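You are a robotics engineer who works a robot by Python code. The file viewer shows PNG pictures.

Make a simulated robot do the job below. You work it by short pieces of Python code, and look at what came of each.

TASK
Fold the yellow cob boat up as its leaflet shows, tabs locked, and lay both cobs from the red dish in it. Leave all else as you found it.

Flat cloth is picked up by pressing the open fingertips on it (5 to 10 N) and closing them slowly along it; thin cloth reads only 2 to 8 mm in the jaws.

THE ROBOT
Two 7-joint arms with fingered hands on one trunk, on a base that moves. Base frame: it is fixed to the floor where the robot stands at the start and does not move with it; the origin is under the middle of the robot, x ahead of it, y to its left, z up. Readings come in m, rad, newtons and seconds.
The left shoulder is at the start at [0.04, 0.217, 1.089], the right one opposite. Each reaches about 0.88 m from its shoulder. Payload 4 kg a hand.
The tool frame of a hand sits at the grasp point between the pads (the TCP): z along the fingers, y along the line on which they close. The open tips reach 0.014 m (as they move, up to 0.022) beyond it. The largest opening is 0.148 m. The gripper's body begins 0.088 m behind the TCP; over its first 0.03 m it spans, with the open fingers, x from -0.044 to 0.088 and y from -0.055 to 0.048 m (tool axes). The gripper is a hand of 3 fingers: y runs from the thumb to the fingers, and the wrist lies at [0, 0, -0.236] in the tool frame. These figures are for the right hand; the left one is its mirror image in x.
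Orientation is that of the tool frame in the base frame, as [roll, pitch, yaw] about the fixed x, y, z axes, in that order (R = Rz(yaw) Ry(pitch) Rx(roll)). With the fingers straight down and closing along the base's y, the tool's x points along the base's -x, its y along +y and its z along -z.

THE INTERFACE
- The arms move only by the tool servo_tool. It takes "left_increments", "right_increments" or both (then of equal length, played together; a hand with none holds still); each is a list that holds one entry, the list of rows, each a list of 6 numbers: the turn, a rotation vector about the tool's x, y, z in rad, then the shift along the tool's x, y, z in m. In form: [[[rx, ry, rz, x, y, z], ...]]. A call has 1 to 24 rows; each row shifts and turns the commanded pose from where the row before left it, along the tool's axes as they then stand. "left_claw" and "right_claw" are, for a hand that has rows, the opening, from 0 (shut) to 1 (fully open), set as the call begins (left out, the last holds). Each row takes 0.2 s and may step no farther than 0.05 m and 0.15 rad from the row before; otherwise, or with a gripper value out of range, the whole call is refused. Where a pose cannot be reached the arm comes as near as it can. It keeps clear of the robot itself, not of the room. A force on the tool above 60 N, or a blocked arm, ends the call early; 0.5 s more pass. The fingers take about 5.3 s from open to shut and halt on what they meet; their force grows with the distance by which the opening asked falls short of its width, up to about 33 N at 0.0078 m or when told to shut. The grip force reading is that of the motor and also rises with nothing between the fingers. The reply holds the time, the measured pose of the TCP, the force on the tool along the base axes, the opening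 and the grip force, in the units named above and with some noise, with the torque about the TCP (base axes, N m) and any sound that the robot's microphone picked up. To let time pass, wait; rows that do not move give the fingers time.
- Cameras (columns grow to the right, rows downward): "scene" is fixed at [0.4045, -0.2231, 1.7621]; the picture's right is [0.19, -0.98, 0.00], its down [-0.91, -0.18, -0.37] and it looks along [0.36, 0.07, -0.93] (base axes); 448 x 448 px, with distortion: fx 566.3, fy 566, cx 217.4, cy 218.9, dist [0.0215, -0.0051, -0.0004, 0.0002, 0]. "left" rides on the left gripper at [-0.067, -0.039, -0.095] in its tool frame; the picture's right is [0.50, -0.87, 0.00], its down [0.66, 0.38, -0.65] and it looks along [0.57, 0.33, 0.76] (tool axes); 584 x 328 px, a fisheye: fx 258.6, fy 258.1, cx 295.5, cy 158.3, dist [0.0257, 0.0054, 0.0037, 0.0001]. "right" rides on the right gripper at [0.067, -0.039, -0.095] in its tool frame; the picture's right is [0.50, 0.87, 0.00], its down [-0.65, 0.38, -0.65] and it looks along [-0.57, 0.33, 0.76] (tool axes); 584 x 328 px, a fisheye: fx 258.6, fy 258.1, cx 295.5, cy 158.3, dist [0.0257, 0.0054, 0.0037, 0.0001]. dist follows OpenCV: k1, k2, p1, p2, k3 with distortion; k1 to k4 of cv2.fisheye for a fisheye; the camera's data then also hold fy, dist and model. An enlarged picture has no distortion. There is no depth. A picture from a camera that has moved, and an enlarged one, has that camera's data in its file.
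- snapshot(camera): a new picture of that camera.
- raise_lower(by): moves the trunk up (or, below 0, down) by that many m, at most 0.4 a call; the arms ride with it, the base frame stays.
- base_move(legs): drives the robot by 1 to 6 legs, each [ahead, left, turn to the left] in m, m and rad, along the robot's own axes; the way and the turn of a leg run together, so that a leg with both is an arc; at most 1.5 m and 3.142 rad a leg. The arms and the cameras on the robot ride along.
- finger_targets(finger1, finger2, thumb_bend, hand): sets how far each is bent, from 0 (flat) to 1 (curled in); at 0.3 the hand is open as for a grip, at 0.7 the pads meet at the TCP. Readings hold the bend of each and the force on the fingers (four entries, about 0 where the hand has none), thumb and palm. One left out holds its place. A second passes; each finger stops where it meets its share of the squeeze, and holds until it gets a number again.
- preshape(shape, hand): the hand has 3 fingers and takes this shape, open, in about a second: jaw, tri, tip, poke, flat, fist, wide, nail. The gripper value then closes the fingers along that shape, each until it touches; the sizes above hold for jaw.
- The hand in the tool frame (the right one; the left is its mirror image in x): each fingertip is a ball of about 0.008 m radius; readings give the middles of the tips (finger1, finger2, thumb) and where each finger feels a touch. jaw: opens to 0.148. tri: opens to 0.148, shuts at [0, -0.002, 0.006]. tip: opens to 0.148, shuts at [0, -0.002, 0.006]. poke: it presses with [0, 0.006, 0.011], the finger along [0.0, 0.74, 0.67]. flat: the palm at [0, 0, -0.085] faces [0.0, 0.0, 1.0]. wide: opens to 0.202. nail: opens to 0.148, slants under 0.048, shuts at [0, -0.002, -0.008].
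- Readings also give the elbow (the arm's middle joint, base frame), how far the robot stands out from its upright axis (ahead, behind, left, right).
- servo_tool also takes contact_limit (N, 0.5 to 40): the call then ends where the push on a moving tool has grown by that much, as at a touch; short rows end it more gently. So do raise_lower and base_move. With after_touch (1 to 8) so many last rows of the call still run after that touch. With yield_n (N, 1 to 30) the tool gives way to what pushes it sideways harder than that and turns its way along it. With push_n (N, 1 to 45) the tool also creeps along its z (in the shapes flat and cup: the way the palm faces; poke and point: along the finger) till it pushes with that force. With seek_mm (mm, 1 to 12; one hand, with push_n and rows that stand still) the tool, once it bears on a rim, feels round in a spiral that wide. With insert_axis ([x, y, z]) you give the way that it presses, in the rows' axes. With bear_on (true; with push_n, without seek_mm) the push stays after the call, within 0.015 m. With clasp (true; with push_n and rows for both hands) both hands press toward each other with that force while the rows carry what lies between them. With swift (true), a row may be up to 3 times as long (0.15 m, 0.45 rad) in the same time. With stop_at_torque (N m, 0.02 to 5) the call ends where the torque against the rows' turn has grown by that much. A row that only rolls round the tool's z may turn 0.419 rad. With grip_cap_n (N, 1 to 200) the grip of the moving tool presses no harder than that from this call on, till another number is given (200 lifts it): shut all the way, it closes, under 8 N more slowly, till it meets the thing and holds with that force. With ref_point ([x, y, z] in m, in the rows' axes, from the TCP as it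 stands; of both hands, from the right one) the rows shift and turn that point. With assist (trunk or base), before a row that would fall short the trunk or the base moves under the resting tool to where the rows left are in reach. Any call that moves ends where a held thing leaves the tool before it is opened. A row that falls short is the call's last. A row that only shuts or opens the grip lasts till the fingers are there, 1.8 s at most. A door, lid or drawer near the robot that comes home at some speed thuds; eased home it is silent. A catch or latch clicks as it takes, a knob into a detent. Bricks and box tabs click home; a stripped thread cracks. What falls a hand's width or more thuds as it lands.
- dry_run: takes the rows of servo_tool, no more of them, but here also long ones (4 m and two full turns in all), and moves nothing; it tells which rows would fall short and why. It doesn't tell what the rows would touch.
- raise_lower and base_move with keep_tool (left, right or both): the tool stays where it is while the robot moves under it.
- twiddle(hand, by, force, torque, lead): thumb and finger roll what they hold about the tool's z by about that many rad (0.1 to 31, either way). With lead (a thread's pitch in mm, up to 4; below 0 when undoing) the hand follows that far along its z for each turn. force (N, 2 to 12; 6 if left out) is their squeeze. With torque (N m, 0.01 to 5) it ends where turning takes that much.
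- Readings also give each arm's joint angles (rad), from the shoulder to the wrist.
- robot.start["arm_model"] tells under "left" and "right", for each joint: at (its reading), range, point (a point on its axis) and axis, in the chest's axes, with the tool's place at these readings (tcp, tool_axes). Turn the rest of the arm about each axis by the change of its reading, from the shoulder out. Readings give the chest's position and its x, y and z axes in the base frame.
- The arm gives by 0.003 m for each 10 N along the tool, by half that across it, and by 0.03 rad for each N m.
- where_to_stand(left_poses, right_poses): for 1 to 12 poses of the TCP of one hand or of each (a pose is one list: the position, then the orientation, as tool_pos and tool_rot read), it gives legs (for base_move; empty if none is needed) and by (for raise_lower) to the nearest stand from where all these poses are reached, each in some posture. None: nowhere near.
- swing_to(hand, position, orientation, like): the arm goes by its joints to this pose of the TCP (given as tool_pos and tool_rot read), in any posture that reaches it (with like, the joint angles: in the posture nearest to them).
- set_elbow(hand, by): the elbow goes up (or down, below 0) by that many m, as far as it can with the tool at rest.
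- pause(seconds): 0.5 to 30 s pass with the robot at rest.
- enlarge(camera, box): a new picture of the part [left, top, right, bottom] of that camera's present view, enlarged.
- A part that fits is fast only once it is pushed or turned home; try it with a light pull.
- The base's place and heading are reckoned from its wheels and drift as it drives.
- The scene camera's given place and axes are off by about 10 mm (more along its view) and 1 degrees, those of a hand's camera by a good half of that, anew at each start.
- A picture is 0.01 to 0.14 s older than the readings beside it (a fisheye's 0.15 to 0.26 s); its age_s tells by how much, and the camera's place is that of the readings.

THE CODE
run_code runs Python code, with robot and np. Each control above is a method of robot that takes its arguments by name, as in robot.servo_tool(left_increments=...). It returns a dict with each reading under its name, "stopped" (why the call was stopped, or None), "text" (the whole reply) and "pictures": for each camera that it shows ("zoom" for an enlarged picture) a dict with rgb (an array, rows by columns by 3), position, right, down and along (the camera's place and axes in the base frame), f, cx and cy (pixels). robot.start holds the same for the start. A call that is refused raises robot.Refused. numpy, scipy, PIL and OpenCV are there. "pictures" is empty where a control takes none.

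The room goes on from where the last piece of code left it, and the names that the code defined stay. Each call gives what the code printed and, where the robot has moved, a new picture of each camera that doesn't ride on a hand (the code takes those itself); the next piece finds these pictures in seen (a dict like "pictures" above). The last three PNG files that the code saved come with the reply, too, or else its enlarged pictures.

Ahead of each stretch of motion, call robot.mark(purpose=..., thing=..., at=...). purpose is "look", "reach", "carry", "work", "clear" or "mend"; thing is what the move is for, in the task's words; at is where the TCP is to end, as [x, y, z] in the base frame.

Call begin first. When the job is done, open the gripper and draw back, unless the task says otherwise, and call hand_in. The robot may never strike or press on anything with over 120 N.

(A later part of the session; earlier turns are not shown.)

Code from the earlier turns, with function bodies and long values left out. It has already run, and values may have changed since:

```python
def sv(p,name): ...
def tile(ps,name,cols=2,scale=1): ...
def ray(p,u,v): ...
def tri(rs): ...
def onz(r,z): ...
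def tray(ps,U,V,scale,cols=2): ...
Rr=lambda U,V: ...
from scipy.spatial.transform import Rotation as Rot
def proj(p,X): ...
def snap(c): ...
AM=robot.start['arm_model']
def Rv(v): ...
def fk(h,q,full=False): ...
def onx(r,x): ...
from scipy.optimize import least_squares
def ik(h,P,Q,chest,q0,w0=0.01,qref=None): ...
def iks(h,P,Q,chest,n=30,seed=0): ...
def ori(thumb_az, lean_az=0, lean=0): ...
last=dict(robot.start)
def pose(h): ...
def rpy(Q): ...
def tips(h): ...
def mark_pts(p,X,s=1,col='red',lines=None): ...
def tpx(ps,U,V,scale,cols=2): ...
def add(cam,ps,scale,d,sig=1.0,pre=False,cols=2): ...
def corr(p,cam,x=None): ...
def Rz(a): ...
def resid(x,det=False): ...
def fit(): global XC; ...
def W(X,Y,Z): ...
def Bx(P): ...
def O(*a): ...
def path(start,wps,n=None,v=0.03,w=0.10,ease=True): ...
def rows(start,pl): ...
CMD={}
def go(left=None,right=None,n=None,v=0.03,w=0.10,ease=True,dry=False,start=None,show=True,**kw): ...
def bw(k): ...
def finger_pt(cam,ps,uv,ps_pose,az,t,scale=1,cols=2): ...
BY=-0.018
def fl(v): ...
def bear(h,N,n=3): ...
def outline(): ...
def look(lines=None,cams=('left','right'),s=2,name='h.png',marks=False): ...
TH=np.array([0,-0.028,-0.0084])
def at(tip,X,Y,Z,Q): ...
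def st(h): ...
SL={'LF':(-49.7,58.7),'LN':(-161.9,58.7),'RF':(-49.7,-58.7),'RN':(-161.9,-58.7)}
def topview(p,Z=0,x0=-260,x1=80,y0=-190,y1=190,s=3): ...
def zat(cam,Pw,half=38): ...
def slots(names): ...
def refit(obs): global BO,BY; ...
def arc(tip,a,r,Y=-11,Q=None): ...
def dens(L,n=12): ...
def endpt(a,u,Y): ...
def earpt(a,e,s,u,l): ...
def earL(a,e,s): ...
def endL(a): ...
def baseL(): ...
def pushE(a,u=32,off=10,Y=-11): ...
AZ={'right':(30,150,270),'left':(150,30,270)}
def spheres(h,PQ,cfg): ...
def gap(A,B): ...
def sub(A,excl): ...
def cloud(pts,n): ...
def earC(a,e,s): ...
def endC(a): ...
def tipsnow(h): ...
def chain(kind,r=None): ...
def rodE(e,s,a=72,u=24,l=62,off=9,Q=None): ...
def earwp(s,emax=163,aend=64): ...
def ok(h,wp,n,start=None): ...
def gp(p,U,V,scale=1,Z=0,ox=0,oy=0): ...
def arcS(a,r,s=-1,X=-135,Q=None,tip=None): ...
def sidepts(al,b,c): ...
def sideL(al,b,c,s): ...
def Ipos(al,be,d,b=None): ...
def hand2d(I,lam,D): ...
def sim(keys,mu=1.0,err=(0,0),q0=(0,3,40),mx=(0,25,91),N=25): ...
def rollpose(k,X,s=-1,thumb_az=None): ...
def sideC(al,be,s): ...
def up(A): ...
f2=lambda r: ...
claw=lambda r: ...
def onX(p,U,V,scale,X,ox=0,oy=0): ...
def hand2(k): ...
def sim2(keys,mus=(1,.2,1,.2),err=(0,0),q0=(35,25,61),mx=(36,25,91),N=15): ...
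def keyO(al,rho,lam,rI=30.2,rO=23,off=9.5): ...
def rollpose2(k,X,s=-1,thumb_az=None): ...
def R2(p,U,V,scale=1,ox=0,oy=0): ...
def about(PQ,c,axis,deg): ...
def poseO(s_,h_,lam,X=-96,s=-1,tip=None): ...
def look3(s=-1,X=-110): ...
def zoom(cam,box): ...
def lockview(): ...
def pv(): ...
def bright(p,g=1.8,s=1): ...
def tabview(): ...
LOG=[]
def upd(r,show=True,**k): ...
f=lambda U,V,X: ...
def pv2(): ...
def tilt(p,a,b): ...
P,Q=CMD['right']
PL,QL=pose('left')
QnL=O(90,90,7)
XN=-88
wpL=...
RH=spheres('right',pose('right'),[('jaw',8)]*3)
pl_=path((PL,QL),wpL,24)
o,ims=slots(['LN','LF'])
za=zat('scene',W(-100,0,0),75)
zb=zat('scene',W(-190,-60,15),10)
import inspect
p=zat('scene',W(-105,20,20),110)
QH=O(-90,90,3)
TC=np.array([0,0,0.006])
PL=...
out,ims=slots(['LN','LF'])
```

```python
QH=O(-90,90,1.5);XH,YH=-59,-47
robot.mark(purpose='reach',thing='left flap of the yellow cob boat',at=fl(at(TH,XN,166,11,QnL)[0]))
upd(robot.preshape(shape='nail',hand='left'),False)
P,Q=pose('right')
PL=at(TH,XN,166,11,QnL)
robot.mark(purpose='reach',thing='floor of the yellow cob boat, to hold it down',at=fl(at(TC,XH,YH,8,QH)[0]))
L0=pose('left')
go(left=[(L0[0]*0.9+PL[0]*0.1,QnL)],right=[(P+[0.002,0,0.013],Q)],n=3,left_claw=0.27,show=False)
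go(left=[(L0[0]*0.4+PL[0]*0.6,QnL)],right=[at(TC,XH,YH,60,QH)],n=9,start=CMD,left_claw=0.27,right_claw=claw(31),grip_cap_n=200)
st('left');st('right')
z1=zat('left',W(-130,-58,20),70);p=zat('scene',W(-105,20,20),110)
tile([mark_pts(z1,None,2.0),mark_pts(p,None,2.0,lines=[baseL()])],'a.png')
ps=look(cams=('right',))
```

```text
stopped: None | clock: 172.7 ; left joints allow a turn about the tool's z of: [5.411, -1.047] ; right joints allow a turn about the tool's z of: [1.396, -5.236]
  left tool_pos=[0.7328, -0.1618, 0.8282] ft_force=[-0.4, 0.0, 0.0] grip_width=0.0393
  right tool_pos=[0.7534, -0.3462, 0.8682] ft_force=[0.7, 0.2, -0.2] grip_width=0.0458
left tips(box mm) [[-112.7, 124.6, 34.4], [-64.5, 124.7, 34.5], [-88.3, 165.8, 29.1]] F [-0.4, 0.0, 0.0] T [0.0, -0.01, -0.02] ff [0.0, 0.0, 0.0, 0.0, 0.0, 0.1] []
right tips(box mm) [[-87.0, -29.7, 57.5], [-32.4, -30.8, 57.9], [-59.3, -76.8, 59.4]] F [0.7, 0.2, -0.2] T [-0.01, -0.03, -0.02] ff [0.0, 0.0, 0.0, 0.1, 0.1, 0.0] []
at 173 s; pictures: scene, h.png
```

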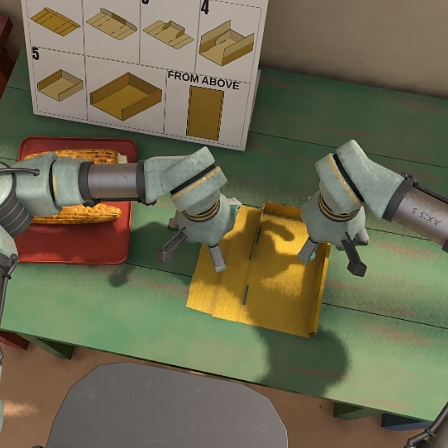

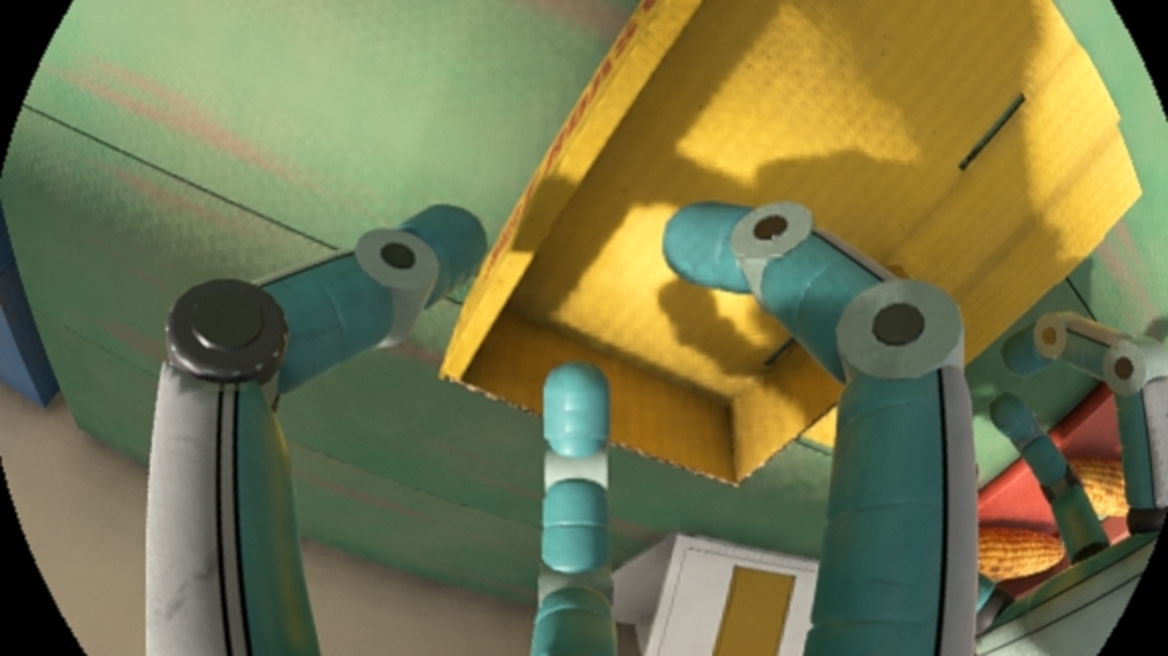

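```python
z1=zat('left',W(-160,-58,20),50);p=zat('scene',W(-170,-58,20),38)
tile([mark_pts(z1,None,2.0),mark_pts(p,None,2.0)],'b.png')
print(slots(['LN','LF'])[0])
```

```text
{'LN': array([-161.875 ,   58.5317]), 'LF': array([-49.125 ,  58.4772])}
at 173 s; pictures: none, as the robot has not moved
```

```python
import os
print(os.getcwd()); print(sorted([(os.path.getmtime(f),f,os.path.getsize(f)) for f in os.listdir('.')])[-6:])
tile([mark_pts(z1,None,1.5),mark_pts(p,None,1.5)],'a.png')
```

```text
/workdir/runs/start0
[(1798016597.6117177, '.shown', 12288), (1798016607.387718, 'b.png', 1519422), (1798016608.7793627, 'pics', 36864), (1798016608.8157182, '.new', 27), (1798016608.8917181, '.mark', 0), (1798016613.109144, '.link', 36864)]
at 173 s; pictures: a.png
```

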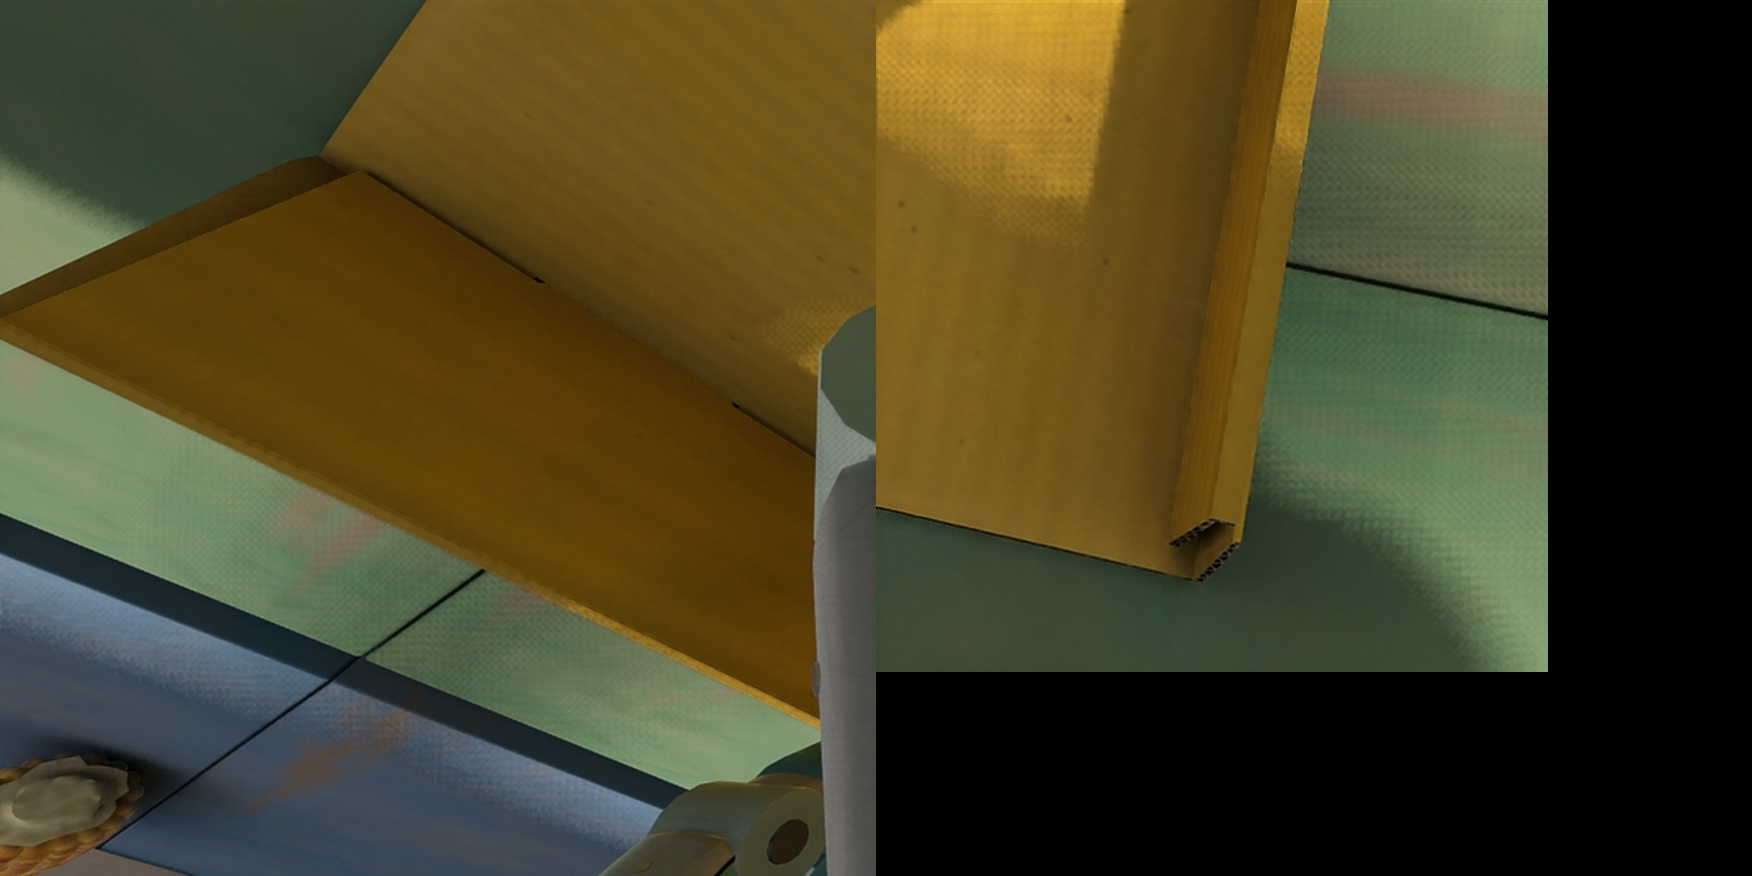

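```python
YH=-48
go(left=[at(TH,XN,166,11,QnL)],right=[at(TC,XH,YH,12,QH)],n=6,start=CMD,show=False)
robot.mark(purpose='work',thing='hold down the floor of the yellow cob boat',at=fl(at(TC,XH,YH,7,QH)[0]))
go(right=[at(TC,XH,YH,2,QH)],n=3,ease=False,start=CMD,contact_limit=4);st('right')
bear('right',20);st('right')
robot.mark(purpose='reach',thing='left flap of the yellow cob boat',at=fl(at(TH,XN,166,2,QnL)[0]))
go(left=[at(TH,XN,166,1,QnL)],n=5,ease=False,start=CMD,contact_limit=2.5);st('left');st('right')
ps=look(cams=('left',))
print(slots(['LN','LF'])[0])
```

```text
stopped: stopped in row 3 (right hand): the force on the tool changed by as much as was asked; the commanded pose now lies on the row's line, as far along as the tool got | clock: 175.3 ; right joints allow a turn about the tool's z of: [1.222, -5.236] ; stopped in row 3 (right hand): the force on the tool changed by as much as was asked; the commanded pose now lies on the row's line, as far along as the tool got
  left tool_pos=[0.7334, -0.1621, 0.808] ft_force=[-0.1, 0.6, -0.9] grip_width=0.0393
  right tool_pos=[0.7536, -0.3476, 0.8177] ft_force=[-0.1, -0.3, -0.3] grip_width=0.046
right tips(box mm) [[-85.9, -32.1, 7.2], [-32.1, -32.2, 7.5], [-59.1, -78.1, 8.8]] F [-0.1, -0.3, -0.3] T [0.04, 0.03, 0.04] ff [0.5, 0.0, 0.0, 0.0, 0.0, 0.1] ['right_touch: [[0.0249, 0.0196, 0.0155], -, -]']
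stopped: None | clock: 176.6 ; right joints allow a turn about the tool's z of: [1.222, -5.236]
  left tool_pos=[0.7324, -0.1624, 0.8099] ft_force=[-0.1, 0.1, 0.1] grip_width=0.0393
  right tool_pos=[0.7543, -0.3464, 0.8168] ft_force=[-1.4, -1.5, 19.4] grip_width=0.0464
right tips(box mm) [[-85.6, -31.7, 7.9], [-31.8, -32.1, 7.2], [-58.4, -76.9, 7.6]] F [-1.4, -1.5, 19.4] T [0.35, 0.06, 0.02] ff [10.5, 8.6, 0.0, 0.0, 0.0, 0.1] ['right_touch: [[0.0246, 0.0177, 0.0146], [-0.0231, 0.0175, 0.0129], -]']
stopped: stopped in row 5 (left hand): the force on the tool changed by as much as was asked; the commanded pose now lies on the row's line, as far along as the tool got | clock: 178.3 ; left joints allow a turn about the tool's z of: [5.411, -1.047] ; stopped in row 5 (left hand): the force on the tool changed by as much as was asked; the commanded pose now lies on the row's line, as far along as the tool got
  left tool_pos=[0.7316, -0.1625, 0.8032] ft_force=[-0.2, -0.2, 1.1] grip_width=0.0402
  right tool_pos=[0.7532, -0.3476, 0.8173] ft_force=[-3.0, -5.0, 22.0] grip_width=0.0453
left tips(box mm) [[-113.9, 123.9, 9.4], [-65.7, 124.0, 9.5], [-89.5, 165.0, 4.1]] F [-0.2, -0.2, 1.1] T [0.06, -0.02, 0.04] ff [0.1, 0.0, 0.0, 0.0, 1.4, 0.0] ['left_touch: [-, -, [-0.0003, -0.0292, 0.0001]]']
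right tips(box mm) [[-86.7, -32.2, 7.5], [-33.2, -31.2, 7.2], [-59.5, -78.1, 8.0]] F [-3.0, -5.0, 22.0] T [0.33, 0.13, 0.01] ff [13.9, 8.2, 0.0, 0.0, 0.0, 0.1] ['right_touch: [[0.0245, 0.0178, 0.0154], [-0.0239, 0.0185, 0.0152], -]']
{'LN': array([-161.875 ,   58.6177]), 'LF': array([-49.625 ,  58.4653])}
at 178 s; pictures: scene, h.png
```

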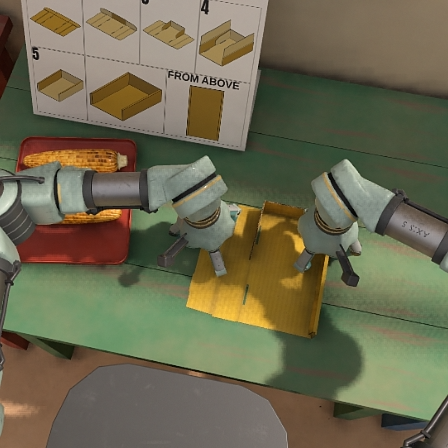

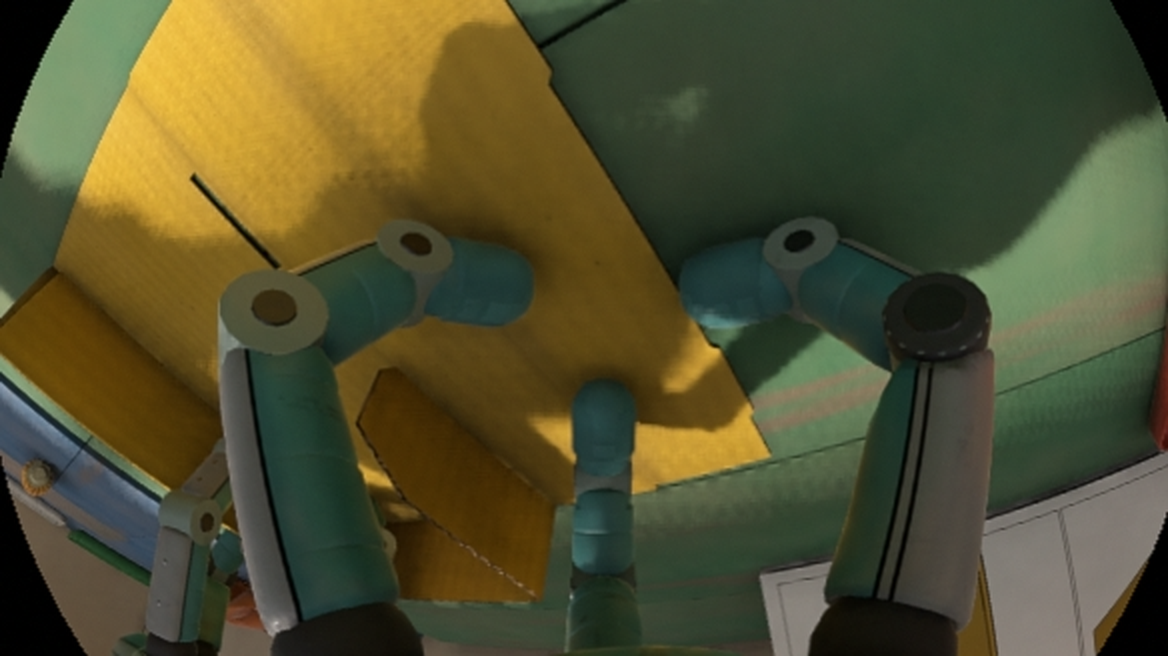

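```python
robot.mark(purpose='work',thing='lift the left flap of the yellow cob boat',at=fl(arcS(97,40.5,1,XN,QnL)[0]))
go(left=[at(TH,XN,164,2.3,QnL),at(TH,XN,156,2.3,QnL)],n=5,ease=False,show=False);st('left')
go(left=[at(TH,XN,155,2.6,QnL),at(TH,XN,155,6.5,QnL),at(TH,XN,154.5,13.5,QnL)],n=5,start=CMD,show=False);st('left');st('right')
ps=look(cams=('left',))
```

```text
left tips(box mm) [[-111.9, 118.2, 9.1], [-63.7, 118.5, 9.3], [-88.2, 163.1, 4.3]] F [-0.6, 7.6, 7.9] T [0.26, -0.01, 0.0] ff [0.0, 0.0, 0.0, 0.0, 11.4, 0.0] ['left_touch: [-, -, [0.0, -0.0292, -0.0006]]']
left tips(box mm) [[-111.1, 119.3, 15.7], [-62.9, 119.4, 15.8], [-87.0, 162.3, 9.2]] F [0.3, 10.8, 0.4] T [0.04, 0.0, 0.07] ff [0.0, 0.1, 0.1, 0.1, 11.7, 0.0] ['left_touch: [-, -, [0.0016, -0.0246, 0.0001]]']
right tips(box mm) [[-85.3, -29.6, 5.1], [-32.4, -28.0, 5.9], [-59.4, -75.5, 6.9]] F [-2.5, -5.5, 20.7] T [0.26, 0.12, 0.05] ff [14.0, 7.6, 0.0, 0.0, 0.0, 0.1] ['right_touch: [[0.023, 0.0178, 0.015], [-0.0244, 0.0196, 0.0149], -]']
at 182 s; pictures: scene, h.png
```

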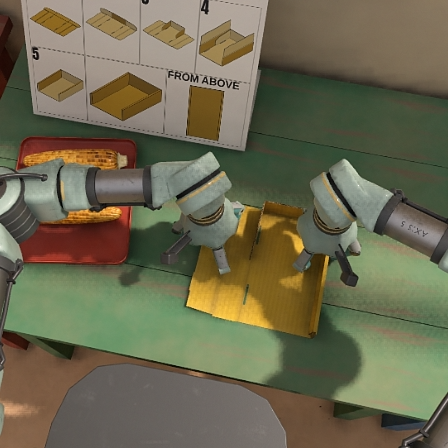

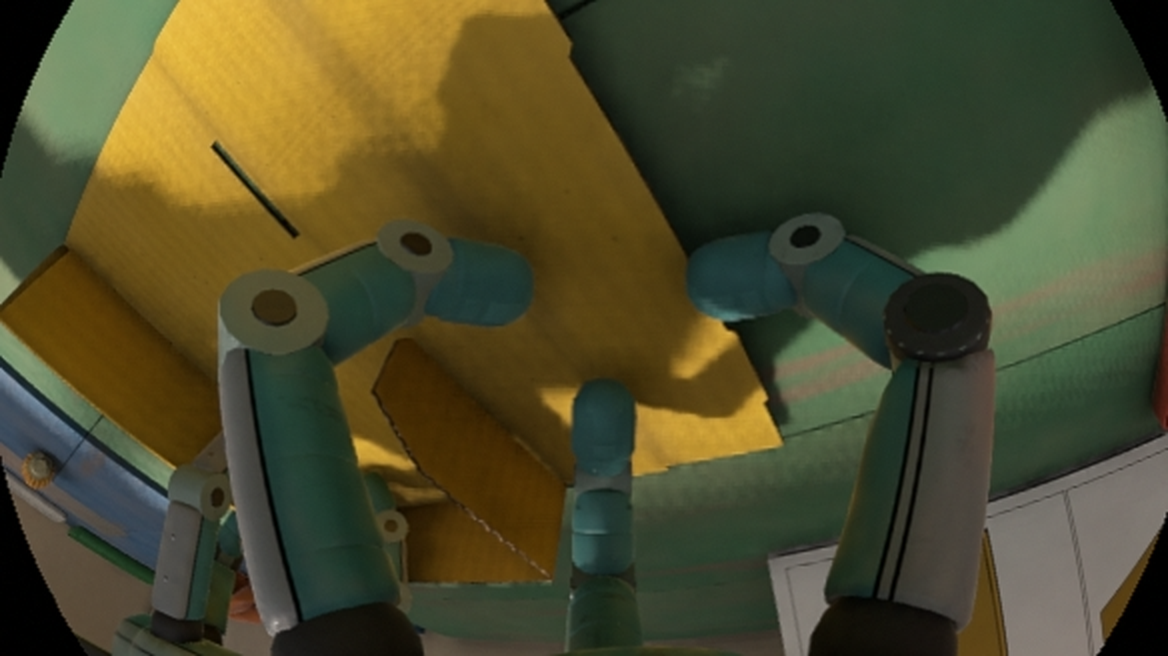

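```python
z1=zat('right',W(-170,120,5),45);z2=zat('left',W(-90,152,5),40)
tile([mark_pts(z1,None,1.2),mark_pts(z2,None,1.2)],'a.png')
P,Q=pose('left');print(Bx(P+Q@np.array([0.0016,-0.0246,0.0001])),last['left_fingertips'])
print([ (i,[l for l in t.split('\n') if l.startswith(('clock','right_ft_force','right_touch'))]) for i,t in enumerate(LOG) if 'right_shape: nail' in t][-12:])
```

```text
[-85.5561 156.7942   2.539 ] [[-0.024, 0.0142, -0.0086], [0.0242, 0.0141, -0.0087], [0.0002, -0.0293, -0.0072]]
[]
at 182 s; pictures: a.png
```

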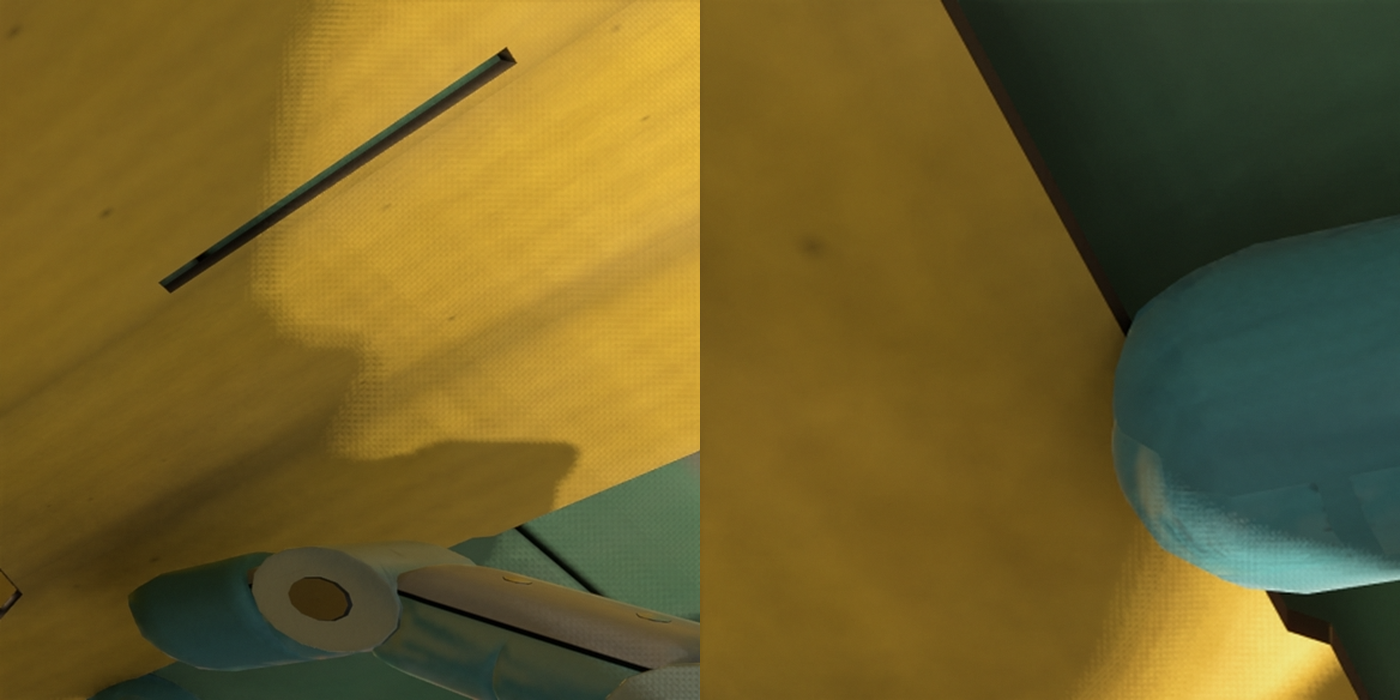

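```python
go(left=[arcS(a,r,1,XN,QnL) for a,r in ((25,37.8),(38,38.5),(50,39))],n=7,start=CMD,show=False);st('left');st('right')
z1=zat('right',W(-170,120,15),60);z2=zat('left',W(-90,140,25),80)
tile([mark_pts(z1,None,1.1),mark_pts(z2,None,1.1)],'a.png')
```

```text
left tips(box mm) [[-110.9, 108.0, 40.3], [-62.7, 108.1, 40.6], [-87.1, 148.2, 36.0]] F [1.0, 10.8, 9.5] T [0.21, -0.02, 0.0] ff [0.0, 0.0, 0.0, 0.0, 14.4, 0.0] ['left_touch: [-, -, [0.0006, -0.0204, -0.0019]]']
right tips(box mm) [[-85.9, -31.5, 7.1], [-32.0, -29.5, 7.5], [-58.9, -77.7, 8.1]] F [-3.5, -3.9, 20.7] T [0.28, 0.0, 0.12] ff [10.2, 9.7, 0.0, 0.0, 0.0, 0.0] ['right_touch: [[0.0244, 0.0178, 0.015], [-0.0249, 0.0177, 0.0146], -]']
at 184 s; pictures: scene, a.png
```

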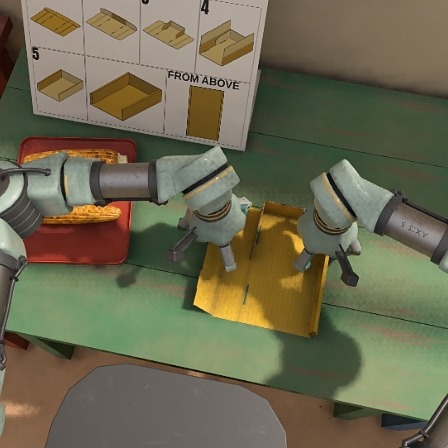

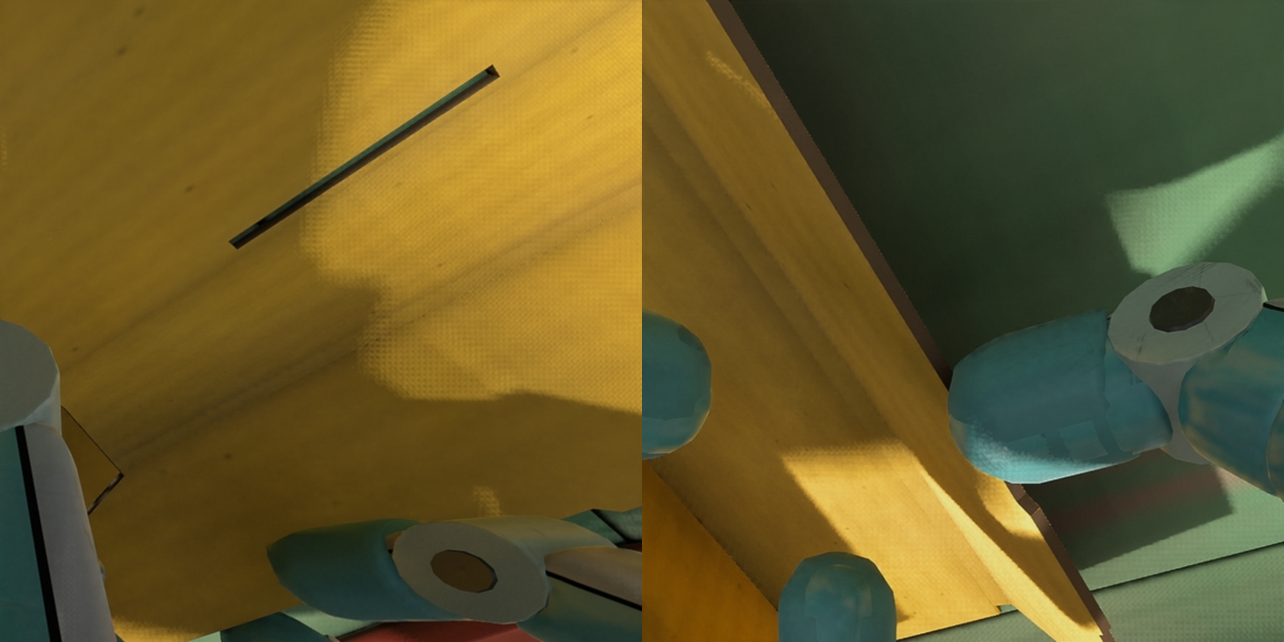

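```python
go(left=[arcS(a,r,1,XN,QnL) for a,r in ((65,40),(80,40.7),(97,41))],n=7,start=CMD,show=False);st('left')
go(left=[arcS(85,48,1,XN,QnL),(W(-112,185,58),QnL)],n=7,start=CMD,show=False);st('left');st('right')
z1=zat('right',W(-170,120,15),60);z2=zat('scene',W(-200,120,10),38)
tile([mark_pts(z1,None,1.1),mark_pts(z2,None,1.45,lines=[sideL(0,20,23,1)])],'a.png')
print(slots(['LN','LF'])[0])
```

```text
left tips(box mm) [[-110.8, 73.0, 51.2], [-62.6, 72.8, 51.5], [-86.4, 113.6, 46.1]] F [0.9, 0.3, 10.3] T [0.23, 0.0, -0.04] ff [0.0, 0.0, 0.1, 0.0, 9.8, 0.0] ['left_touch: [-, -, [-0.0047, -0.0223, -0.0014]]']
left tips(box mm) [[-136.5, 173.0, 67.5], [-88.3, 173.0, 67.7], [-111.3, 215.2, 62.4]] F [0.0, -0.7, 0.1] T [-0.02, -0.02, 0.02] ff [0.0, 0.0, 0.0, 0.1, 0.0, 0.0] []
right tips(box mm) [[-85.8, -29.2, 7.1], [-30.8, -29.9, 7.2], [-58.9, -76.1, 8.1]] F [-0.9, -1.9, 20.0] T [0.34, 0.19, 0.13] ff [13.8, 6.7, 0.0, 0.1, 0.0, 0.1] ['right_touch: [[0.0247, 0.0181, 0.0147], [-0.0252, 0.0186, 0.0155], -]']
{'LN': array([-161.625 ,   58.4196]), 'LF': array([-49.25  ,  58.3324])}
at 189 s; pictures: scene, a.png
```

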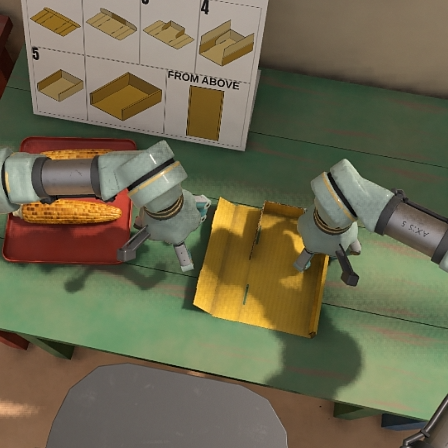

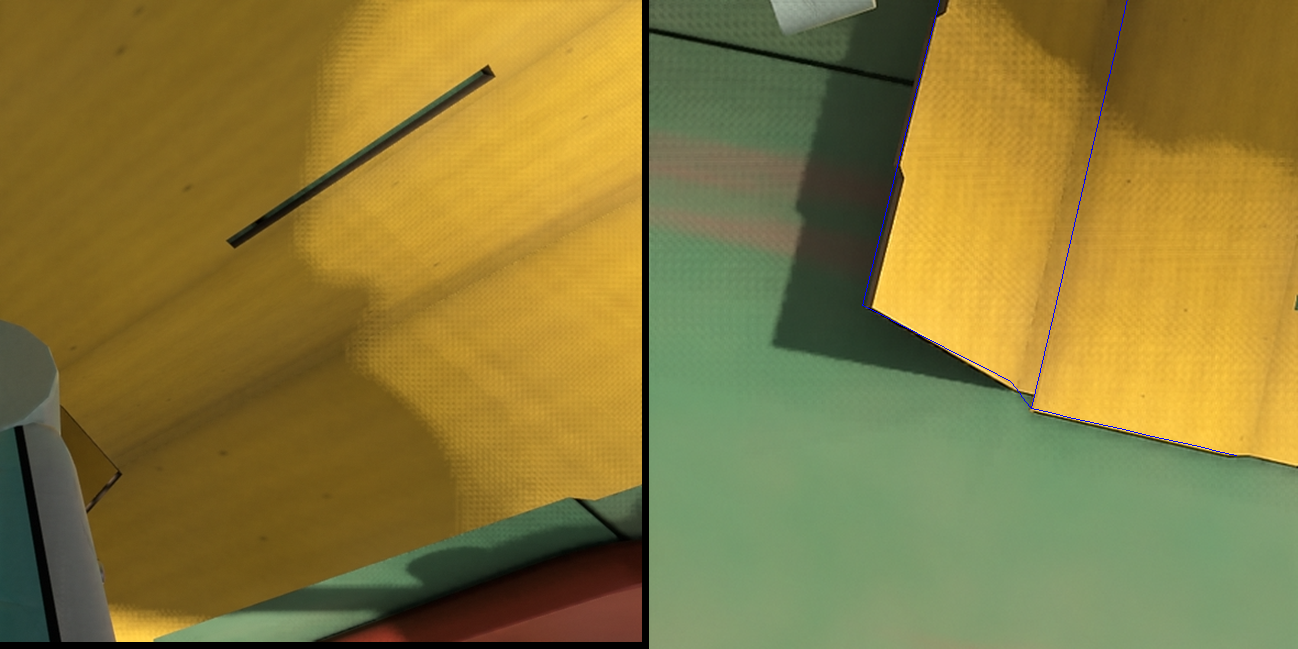

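```python
XR=-146
KR=[(-95,23,13),(-85,23,15),(-70,34,22),(-54,44,33),(-40,51,44),(-27,53,54),(-21.5,51.8,58),(-17,52.3,58)]
WR=[rollpose((*k,46),XR,1) for k in KR]
K2=[keyO(35,42,58),keyO(50,39,54),keyO(65,37,48),keyO(78,36.5,42),keyO(88,36.5,34)]
for k in K2: print(np.round(k,1),'I Y,Z',round(65.4-k[0],1),round(k[1]-4,1))
sim2([(-17,52.3,58,30.2,23)]+K2[1:])
W2=[rollpose2(k,XR,1) for k in K2]
print(ok('left',WR+W2+[poseO(-7.5,30,-3,XR,1)],24))
ch=np.array(last['chest position']);q=np.array(last['left_joint angles'])
for PQ in WR[::2]+W2+[poseO(-7.5,30,-3,XR,1)]:
    q,e=ik('left',PQ[0],PQ[1],ch,q);print(q.round(2),round(e,4),gap(spheres('left',PQ,[('jaw',30)]*3),spheres('right',pose('right'),[('jaw',31)]*3)))
print(np.array(AM['left']['range']).round(2).T)
```

```text
[-19.7  48.6  58.   30.2  23. ] I Y,Z 85.1 44.6
[-10.   54.6  54.   30.2  23. ] I Y,Z 75.4 50.6
[ 1.2 57.8 48.  30.2 23. ] I Y,Z 64.2 53.8
[11.4 59.2 42.  30.2 23. ] I Y,Z 54.0 55.2
[20.8 57.5 34.  30.2 23. ] I Y,Z 44.6 53.5
a=37 b=2 c=42 O=[-37.  20.] Ib[F41 1.0,1.0] Ob[W42 2.9,-0.1]
a=46 b=-1 c=39 O=[-32.  24.] Ib[F41 0.5,0.5] Ob[W40 2.7,-2.1]
a=59 b=-3 c=40 O=[-24.  30.] Ib[F41 2.8,2.2] Ob[W38 4.4,-2.9] On[W30 0.9,-0.0]
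a=72 b=-9 c=33 O=[-17.  34.] Ib[F41 1.7,1.7] Ob[W37 3.8,-2.4] On[W30 1.6,0.2]
a=83 b=24 c=65 O=[-11.  36.] Ib[F25 2.0,-2.0] In[F34 0.3,-0.1] Ob[W37 3.0,-2.5] On[W30 1.2,0.1]
True
[ 1.34  0.51 -1.36  2.02 -2.26  1.84  2.42] 0.0 (np.float64(153.5), 'f1.0', 'body')
[ 1.25  0.52 -1.26  2.03 -2.22  1.74  2.43] 0.0 (np.float64(134.6), 'f1.1', 'f0.0')
[ 1.    0.58 -1.03  2.04 -2.08  1.45  2.37] 0.0 (np.float64(104.6), 'f1.2', 'f0.0')
[ 0.81  0.57 -0.91  2.   -1.95  1.26  2.26] 0.0 (np.float64(86.1), 'f1.2', 'f0.0')
[ 0.81  0.56 -0.91  2.   -1.96  1.25  2.26] 0.0 (np.float64(84.4), 'f1.2', 'f0.0')
[ 0.88  0.53 -0.96  2.01 -2.03  1.31  2.34] 0.0 (np.float64(74.4), 'f1.2', 'f0.0')
[ 0.97  0.49 -1.02  2.02 -2.11  1.4   2.43] 0.0 (np.float64(63.2), 'f1.2', 'f0.0')
[ 1.07  0.44 -1.09  2.01 -2.17  1.49  2.49] 0.0 (np.float64(53.1), 'f1.2', 'f0.0')
[ 1.18  0.36 -1.17  1.97 -2.23  1.6   2.54] 0.0 (np.float64(43.9), 'f1.2', 'f0.0')
[ 1.54  0.   -1.56  1.66 -2.26  2.    2.51] 0.0001 (np.float64(9.2), 'wrist', 'wrist')
[[-1.15 -0.4  -2.57  0.03 -2.86 -2.86 -3.  ]
 [ 2.97  2.57  2.57  2.51  2.86  2.86  3.  ]]
at 189 s; pictures: scene
```

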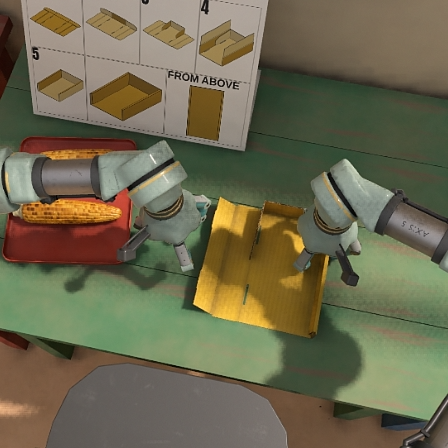

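```python
K2=[keyO(42,42,60),keyO(54,40,56),keyO(66,38,50),keyO(78,37,43),keyO(88,36.5,34)]
for k in K2: print(np.round(k,1),'I Y,Z',round(65.4-k[0],1),round(k[1]-4,1))
sim2([(-27,53,54,30.2,30.2),(-21.5,51.8,58,30.2,30.2),(-17,52.3,58,30.2,30.2),(-17,52.3,58,30.2,23)]+K2[1:],q0=(33,27,64),mx=(33,35,65))
print()
sim2([(*k,30.2,30.2) for k in KR[1:]]+[(-17,52.3,58,30.2,23)]+K2[1:],q0=(0,10,33),mx=(0,35,70))
for a,b,c in ((54,25,70),(66,25,70)): print(sidepts(a,b,c))
```

```text
[-18.5  54.   60.   30.2  23. ] I Y,Z 83.9 50.0
[-9.9 58.4 56.  30.2 23. ] I Y,Z 75.3 54.4
[ 0.4 60.  50.  30.2 23. ] I Y,Z 65.0 56.0
[10.9 60.2 43.  30.2 23. ] I Y,Z 54.5 56.2
[20.8 57.5 34.  30.2 23. ] I Y,Z 44.6 53.5
a=31 b=45 c=54 O=[-54.  16.] Ib[F26 0.2,-0.2] In[F32 2.0,0.1]
a=35 b=49 c=55 O=[-46.  13.] Ib[F25 1.3,0.2] In[F33 1.3,0.0]
a=39 b=51 c=55 O=[-41.  14.] Ib[F25 1.8,0.5] In[F33 0.9,-0.1]
a=40 b=50 c=55 O=[-37.  20.] Ib[F24 1.9,-0.1] In[F32 0.9,-0.2] Ob[W42 0.8,0.2]
a=52 b=44 c=50 O=[-31.  27.] Ib[F24 1.5,-0.4] In[F32 0.8,-0.2] Ob[W41 1.2,0.3]
a=63 b=42 c=48 O=[-24.  31.] Ib[F24 1.7,-0.6] In[F32 0.6,-0.1] Ob[W39 1.7,-1.4]
a=74 b=40 c=47 O=[-17.  34.] Ib[F24 1.7,-1.0] In[F32 0.5,-0.1] Ob[W38 2.2,-2.1] On[W30 0.4,0.1]
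a=84 b=40 c=47 O=[-11.  36.] Ib[F24 1.8,-1.2] In[F32 0.4,-0.1] Ob[W37 2.4,-2.4] On[W30 0.8,-0.2]

a=-0 b=11 c=33 O=[-129.   11.] Ib[F41 1.1,-0.6]
a=1 b=22 c=43 O=[-112.   17.] Ib[F41 1.4,-0.8]
a=21 b=23 c=42 O=[-92.  19.] Ib[F26 0.0,-0.0] In[F21 1.6,-0.3]
a=35 b=28 c=45 O=[-73.  20.] In[F20 2.2,-0.2]
a=45 b=34 c=50 O=[-54.  16.] Ib[F16 0.4,0.1] In[F22 2.2,-0.0]
a=49 b=40 c=52 O=[-46.  13.] Ib[F14 1.8,0.2] In[F22 1.5,0.1]
a=53 b=41 c=52 O=[-41.  14.] Ib[F14 2.5,0.6] In[F22 1.1,-0.1]
a=53 b=41 c=52 O=[-37.  20.] Ib[F14 2.5,0.6] In[F22 1.1,-0.1]
a=65 b=33 c=45 O=[-31.  27.] Ib[F15 1.4,0.8] In[F23 0.9,-0.2]
a=76 b=31 c=43 O=[-24.  31.] Ib[F15 1.3,1.1] In[F23 0.7,-0.1]
a=84 b=31 c=43 O=[-17.  34.] Ib[F17 1.3,1.3] In[F25 0.5,-0.1]
a=91 b=34 c=45 O=[-11.  36.] Ib[F19 1.5,1.4] In[F27 0.4,-0.1]
[[  0.       0.    ]
 [-24.5694  33.8169]
 [-25.6189  39.2159]
 [  9.4393  60.2809]]
[[  0.       0.    ]
 [-17.0016  38.1862]
 [-16.9056  43.6854]
 [ 21.7661  57.0011]]
at 189 s; pictures: none, as the robot has not moved
```

```python
robot.mark(purpose='reach',thing='left side wall of the yellow cob boat',at=fl(WR[0][0]))
upd(robot.preshape(shape='jaw',hand='left'),False)
go(left=[(WR[0][0]+[0,0.004,0.014],WR[0][1])],n=15,left_claw=claw(46/1.5),show=False);st('left')
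robot.mark(purpose='work',thing='raise the left side wall of the yellow cob boat',at=fl(WR[5][0]))
go(left=WR[:5],n=12,start=CMD,left_claw=claw(46/1.5),show=False);st('left');st('right')
def lookL(model=None):
    z2=zat('scene',W(-110,80,20),70);z3=zat('scene',W(-205,85,20),38)
    L=[baseL()]+([sideL(*model,1)] if model else [])
    tile([mark_pts(z2,None,1.4,lines=L),mark_pts(z3,None,1.4,lines=L)],'a.png')
    return look(s=1.6,lines=L[1:])
ps=lookL((30,25,48))
```

```text
left tips(box mm) [[-172.3, 164.8, 32.8], [-120.3, 164.8, 32.7], [-146.5, 207.7, 22.7]] F [0.1, -0.4, 0.1] T [-0.04, 0.01, 0.0] ff [0.1, 0.0, 0.0, 0.1, 0.0, 0.1] []
left tips(box mm) [[-174.3, 106.9, 46.6], [-121.4, 105.9, 47.2], [-146.6, 140.8, 14.7]] F [0.3, 3.0, 0.3] T [-0.04, -0.01, 0.02] ff [0.7, 1.1, 0.0, 0.0, 0.0, 0.0] ['left_touch: [[-0.0242, 0.0182, 0.0161], [0.0229, 0.0199, 0.0152], -]']
right tips(box mm) [[-86.8, -30.1, 7.8], [-33.4, -28.8, 7.8], [-59.7, -76.1, 8.9]] F [-0.3, -3.1, 20.1] T [0.29, 0.13, 0.05] ff [13.5, 7.1, 0.1, 0.0, 0.0, 0.1] ['right_touch: [[0.0248, 0.0185, 0.015], [-0.0235, 0.0178, 0.0153], -]']
at 196 s; pictures: scene, a.png, h.png
```

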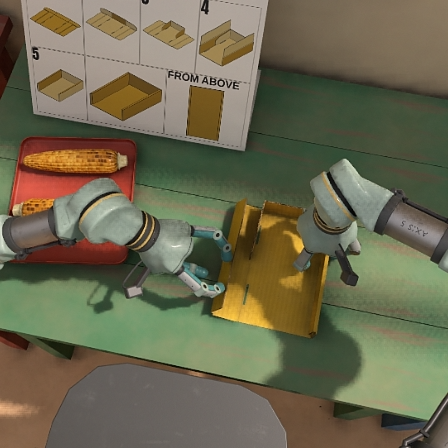

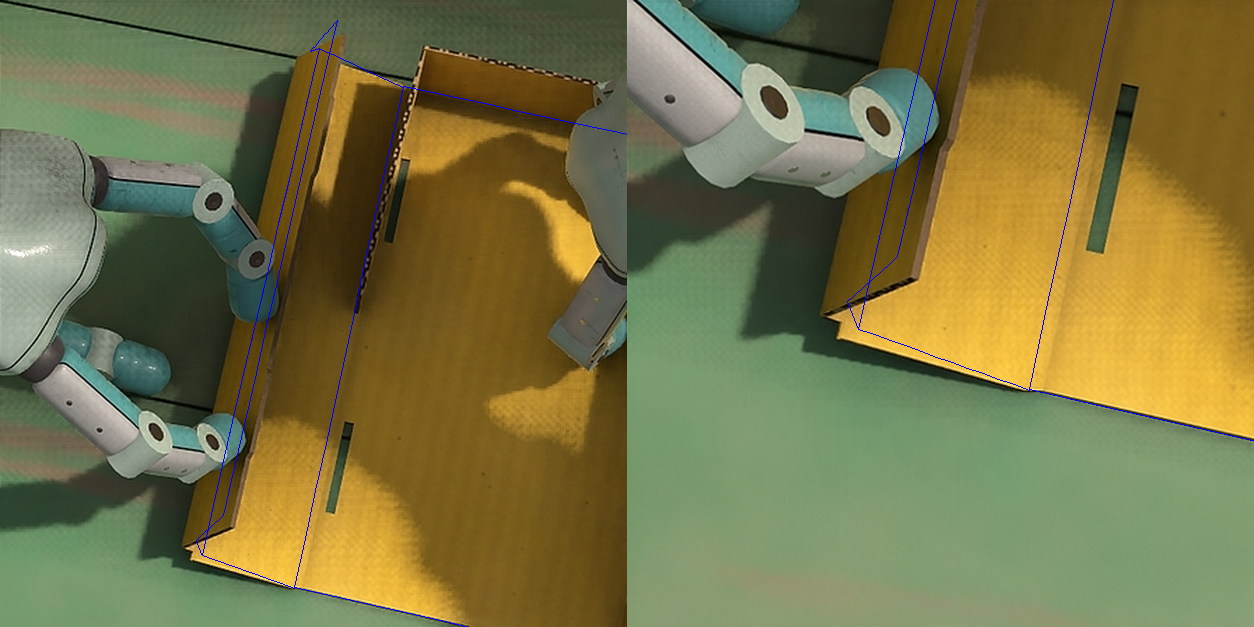

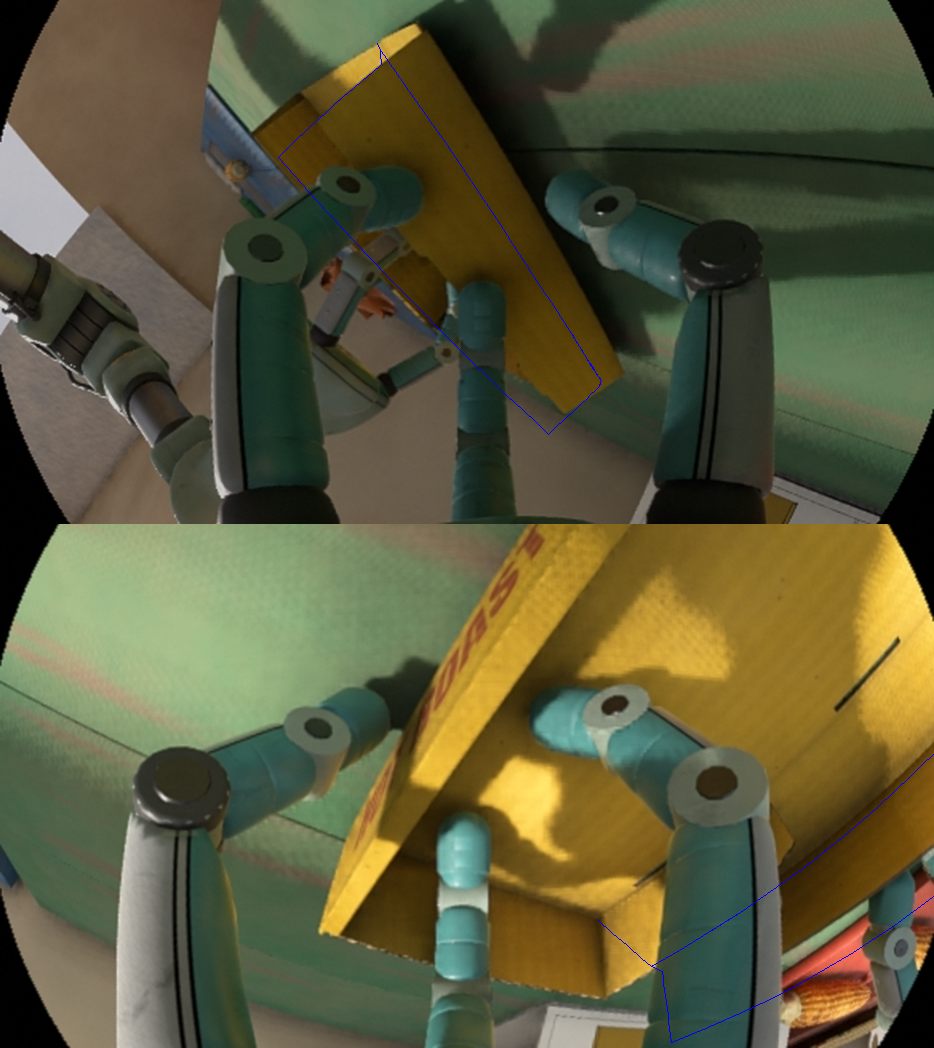

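```python
z3=zat('scene',W(-205,85,20),38)
def sp(a,b,c):
    t=np.radians([a,a+b,a+b+c]);p=[np.array([63.,-1])]
    for L_,u in zip((44.2,4.3,42.1),t): p.append(p[-1]+L_*np.array([np.cos(u),np.sin(u)]))
    return np.array(p)
def fitL(z,pB,pE,b=30,x0=(20,110)):
    def f(x):
        p=sp(x[0],b,x[1]-x[0]-b)
        return np.r_[proj(z,W(-211,*p[1]))[0]-pB,proj(z,W(-205,*p[3]))[0]-pE]
    s=least_squares(f,x0);print('wall,flap',s.x.round(1),'res',s.fun.round(1));p=sp(s.x[0],b,s.x[1]-s.x[0]-b);print(p.round(1).tolist());return p
tp=lambda u,v:np.array([(u-627)/1.4,v/1.4])
p=fitL(z3,tp(838,337),tp(917,279))
P,Q=pose('left');print(Bx(P+Q@np.array([0,0.019,0.0158])))
for i,t in enumerate(LOG):
    if 'right_touch' in t and 'right_tool_rot' in t:
        d=dict(l.split(': ',1) for l in t.split('\n') if ': ' in l)
        R_=Rot.from_euler('xyz',eval(d['right_tool_rot'])).as_matrix();lam=np.degrees(np.arcsin(R_[1,2]))
        if lam>28: print(d['clock'],round(lam),d['right_tool_pos'],d['right_ft_force'],d['right_touch'])
```

```text
wall,flap [ 12.6 115.2] res [-1.2 -1.   0.1 -0.4]
[[63.0, -1.0], [106.1, 8.7], [109.3, 11.6], [91.4, 49.7]]
[-147.2025   97.1593   42.4228]
at 196 s; pictures: 536_zoom.png
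```

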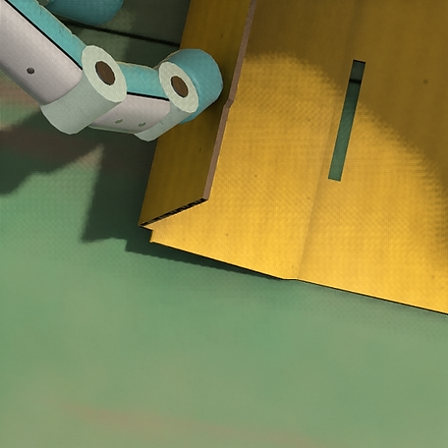

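```python
src=inspect.getsource(sim2).replace('def sim2(keys,','def sim3(keys,KA=400,').replace('tau=-140*np.radians(q-rest);Kk=np.eye(3)*200.','tau=-np.array([KA,140,140])*np.radians(q-rest);Kk=np.diag([KA*1.4,200,200.])')
exec(src)
def kO(Y,Z,lam,rI=30.2,rO=23):
    l=np.radians(lam);return (65.4-Y+(rI/2+rO)*np.cos(l),Z+4+(rI/2+rO)*np.sin(l),lam,rI,rO)
K3=[kO(135.6,19.7,44),kO(122,7,57),kO(116,7,58),kO(111,12.5,58),kO(104.5,18,58)]+K2[1:]
for KA,mus in ((400,(1,.1,1,.1)),(300,(1.3,.1,1.3,.1))):
    sim3(K3,KA=KA,mus=mus,q0=(12.6,45,58),mx=(13,45,60));print()
```

```text
a=-0 b=8 c=17 O=[-70.  24.] Ob[F41 0.5,0.5]
a=-0 b=-2 c=6 O=[-57.  11.] Ob[F31 1.3,1.1]
a=-0 b=-2 c=6 O=[-51.  11.] Ob[F40 1.0,0.9]
a=-0 b=1 c=11 O=[-46.  16.] Ob[F41 0.8,0.1]
a=-0 b=5 c=14 O=[-39.  22.] Ob[F41 0.4,-0.1]
a=-0 b=10 c=19 O=[-31.  27.] Ob[F41 0.4,0.4]
a=-0 b=13 c=22 O=[-24.  31.]
a=0 b=13 c=22 O=[-17.  34.]
a=0 b=13 c=22 O=[-11.  36.]

a=0 b=24 c=33 O=[-70.  24.] Ob[F31 0.9,-1.2]
a=-0 b=33 c=38 O=[-57.  11.] Ob[F11 2.7,-3.5] On[F5 2.3,-0.2]
a=-1 b=39 c=44 O=[-51.  11.] Ob[F9 6.8,-4.7]
a=0 b=56 c=50 O=[-46.  16.] Ob[F11 6.1,-0.5]
a=6 b=68 c=52 O=[-39.  22.] Ob[F12 6.0,1.6]
a=11 b=82 c=58 O=[-31.  27.] Ob[F15 2.4,3.1] On[F21 2.3,0.2]
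a=11 b=81 c=60 O=[-24.  31.] Ob[F23 1.5,2.0] On[F28 2.0,0.2]
a=9 b=80 c=64 O=[-17.  34.] Ob[F32 0.8,1.1] On[F36 1.9,0.2]
a=10 b=79 c=64 O=[-11.  36.] Ob[F38 2.5,1.0]
at 196 s; pictures: none, as the robot has not moved
```

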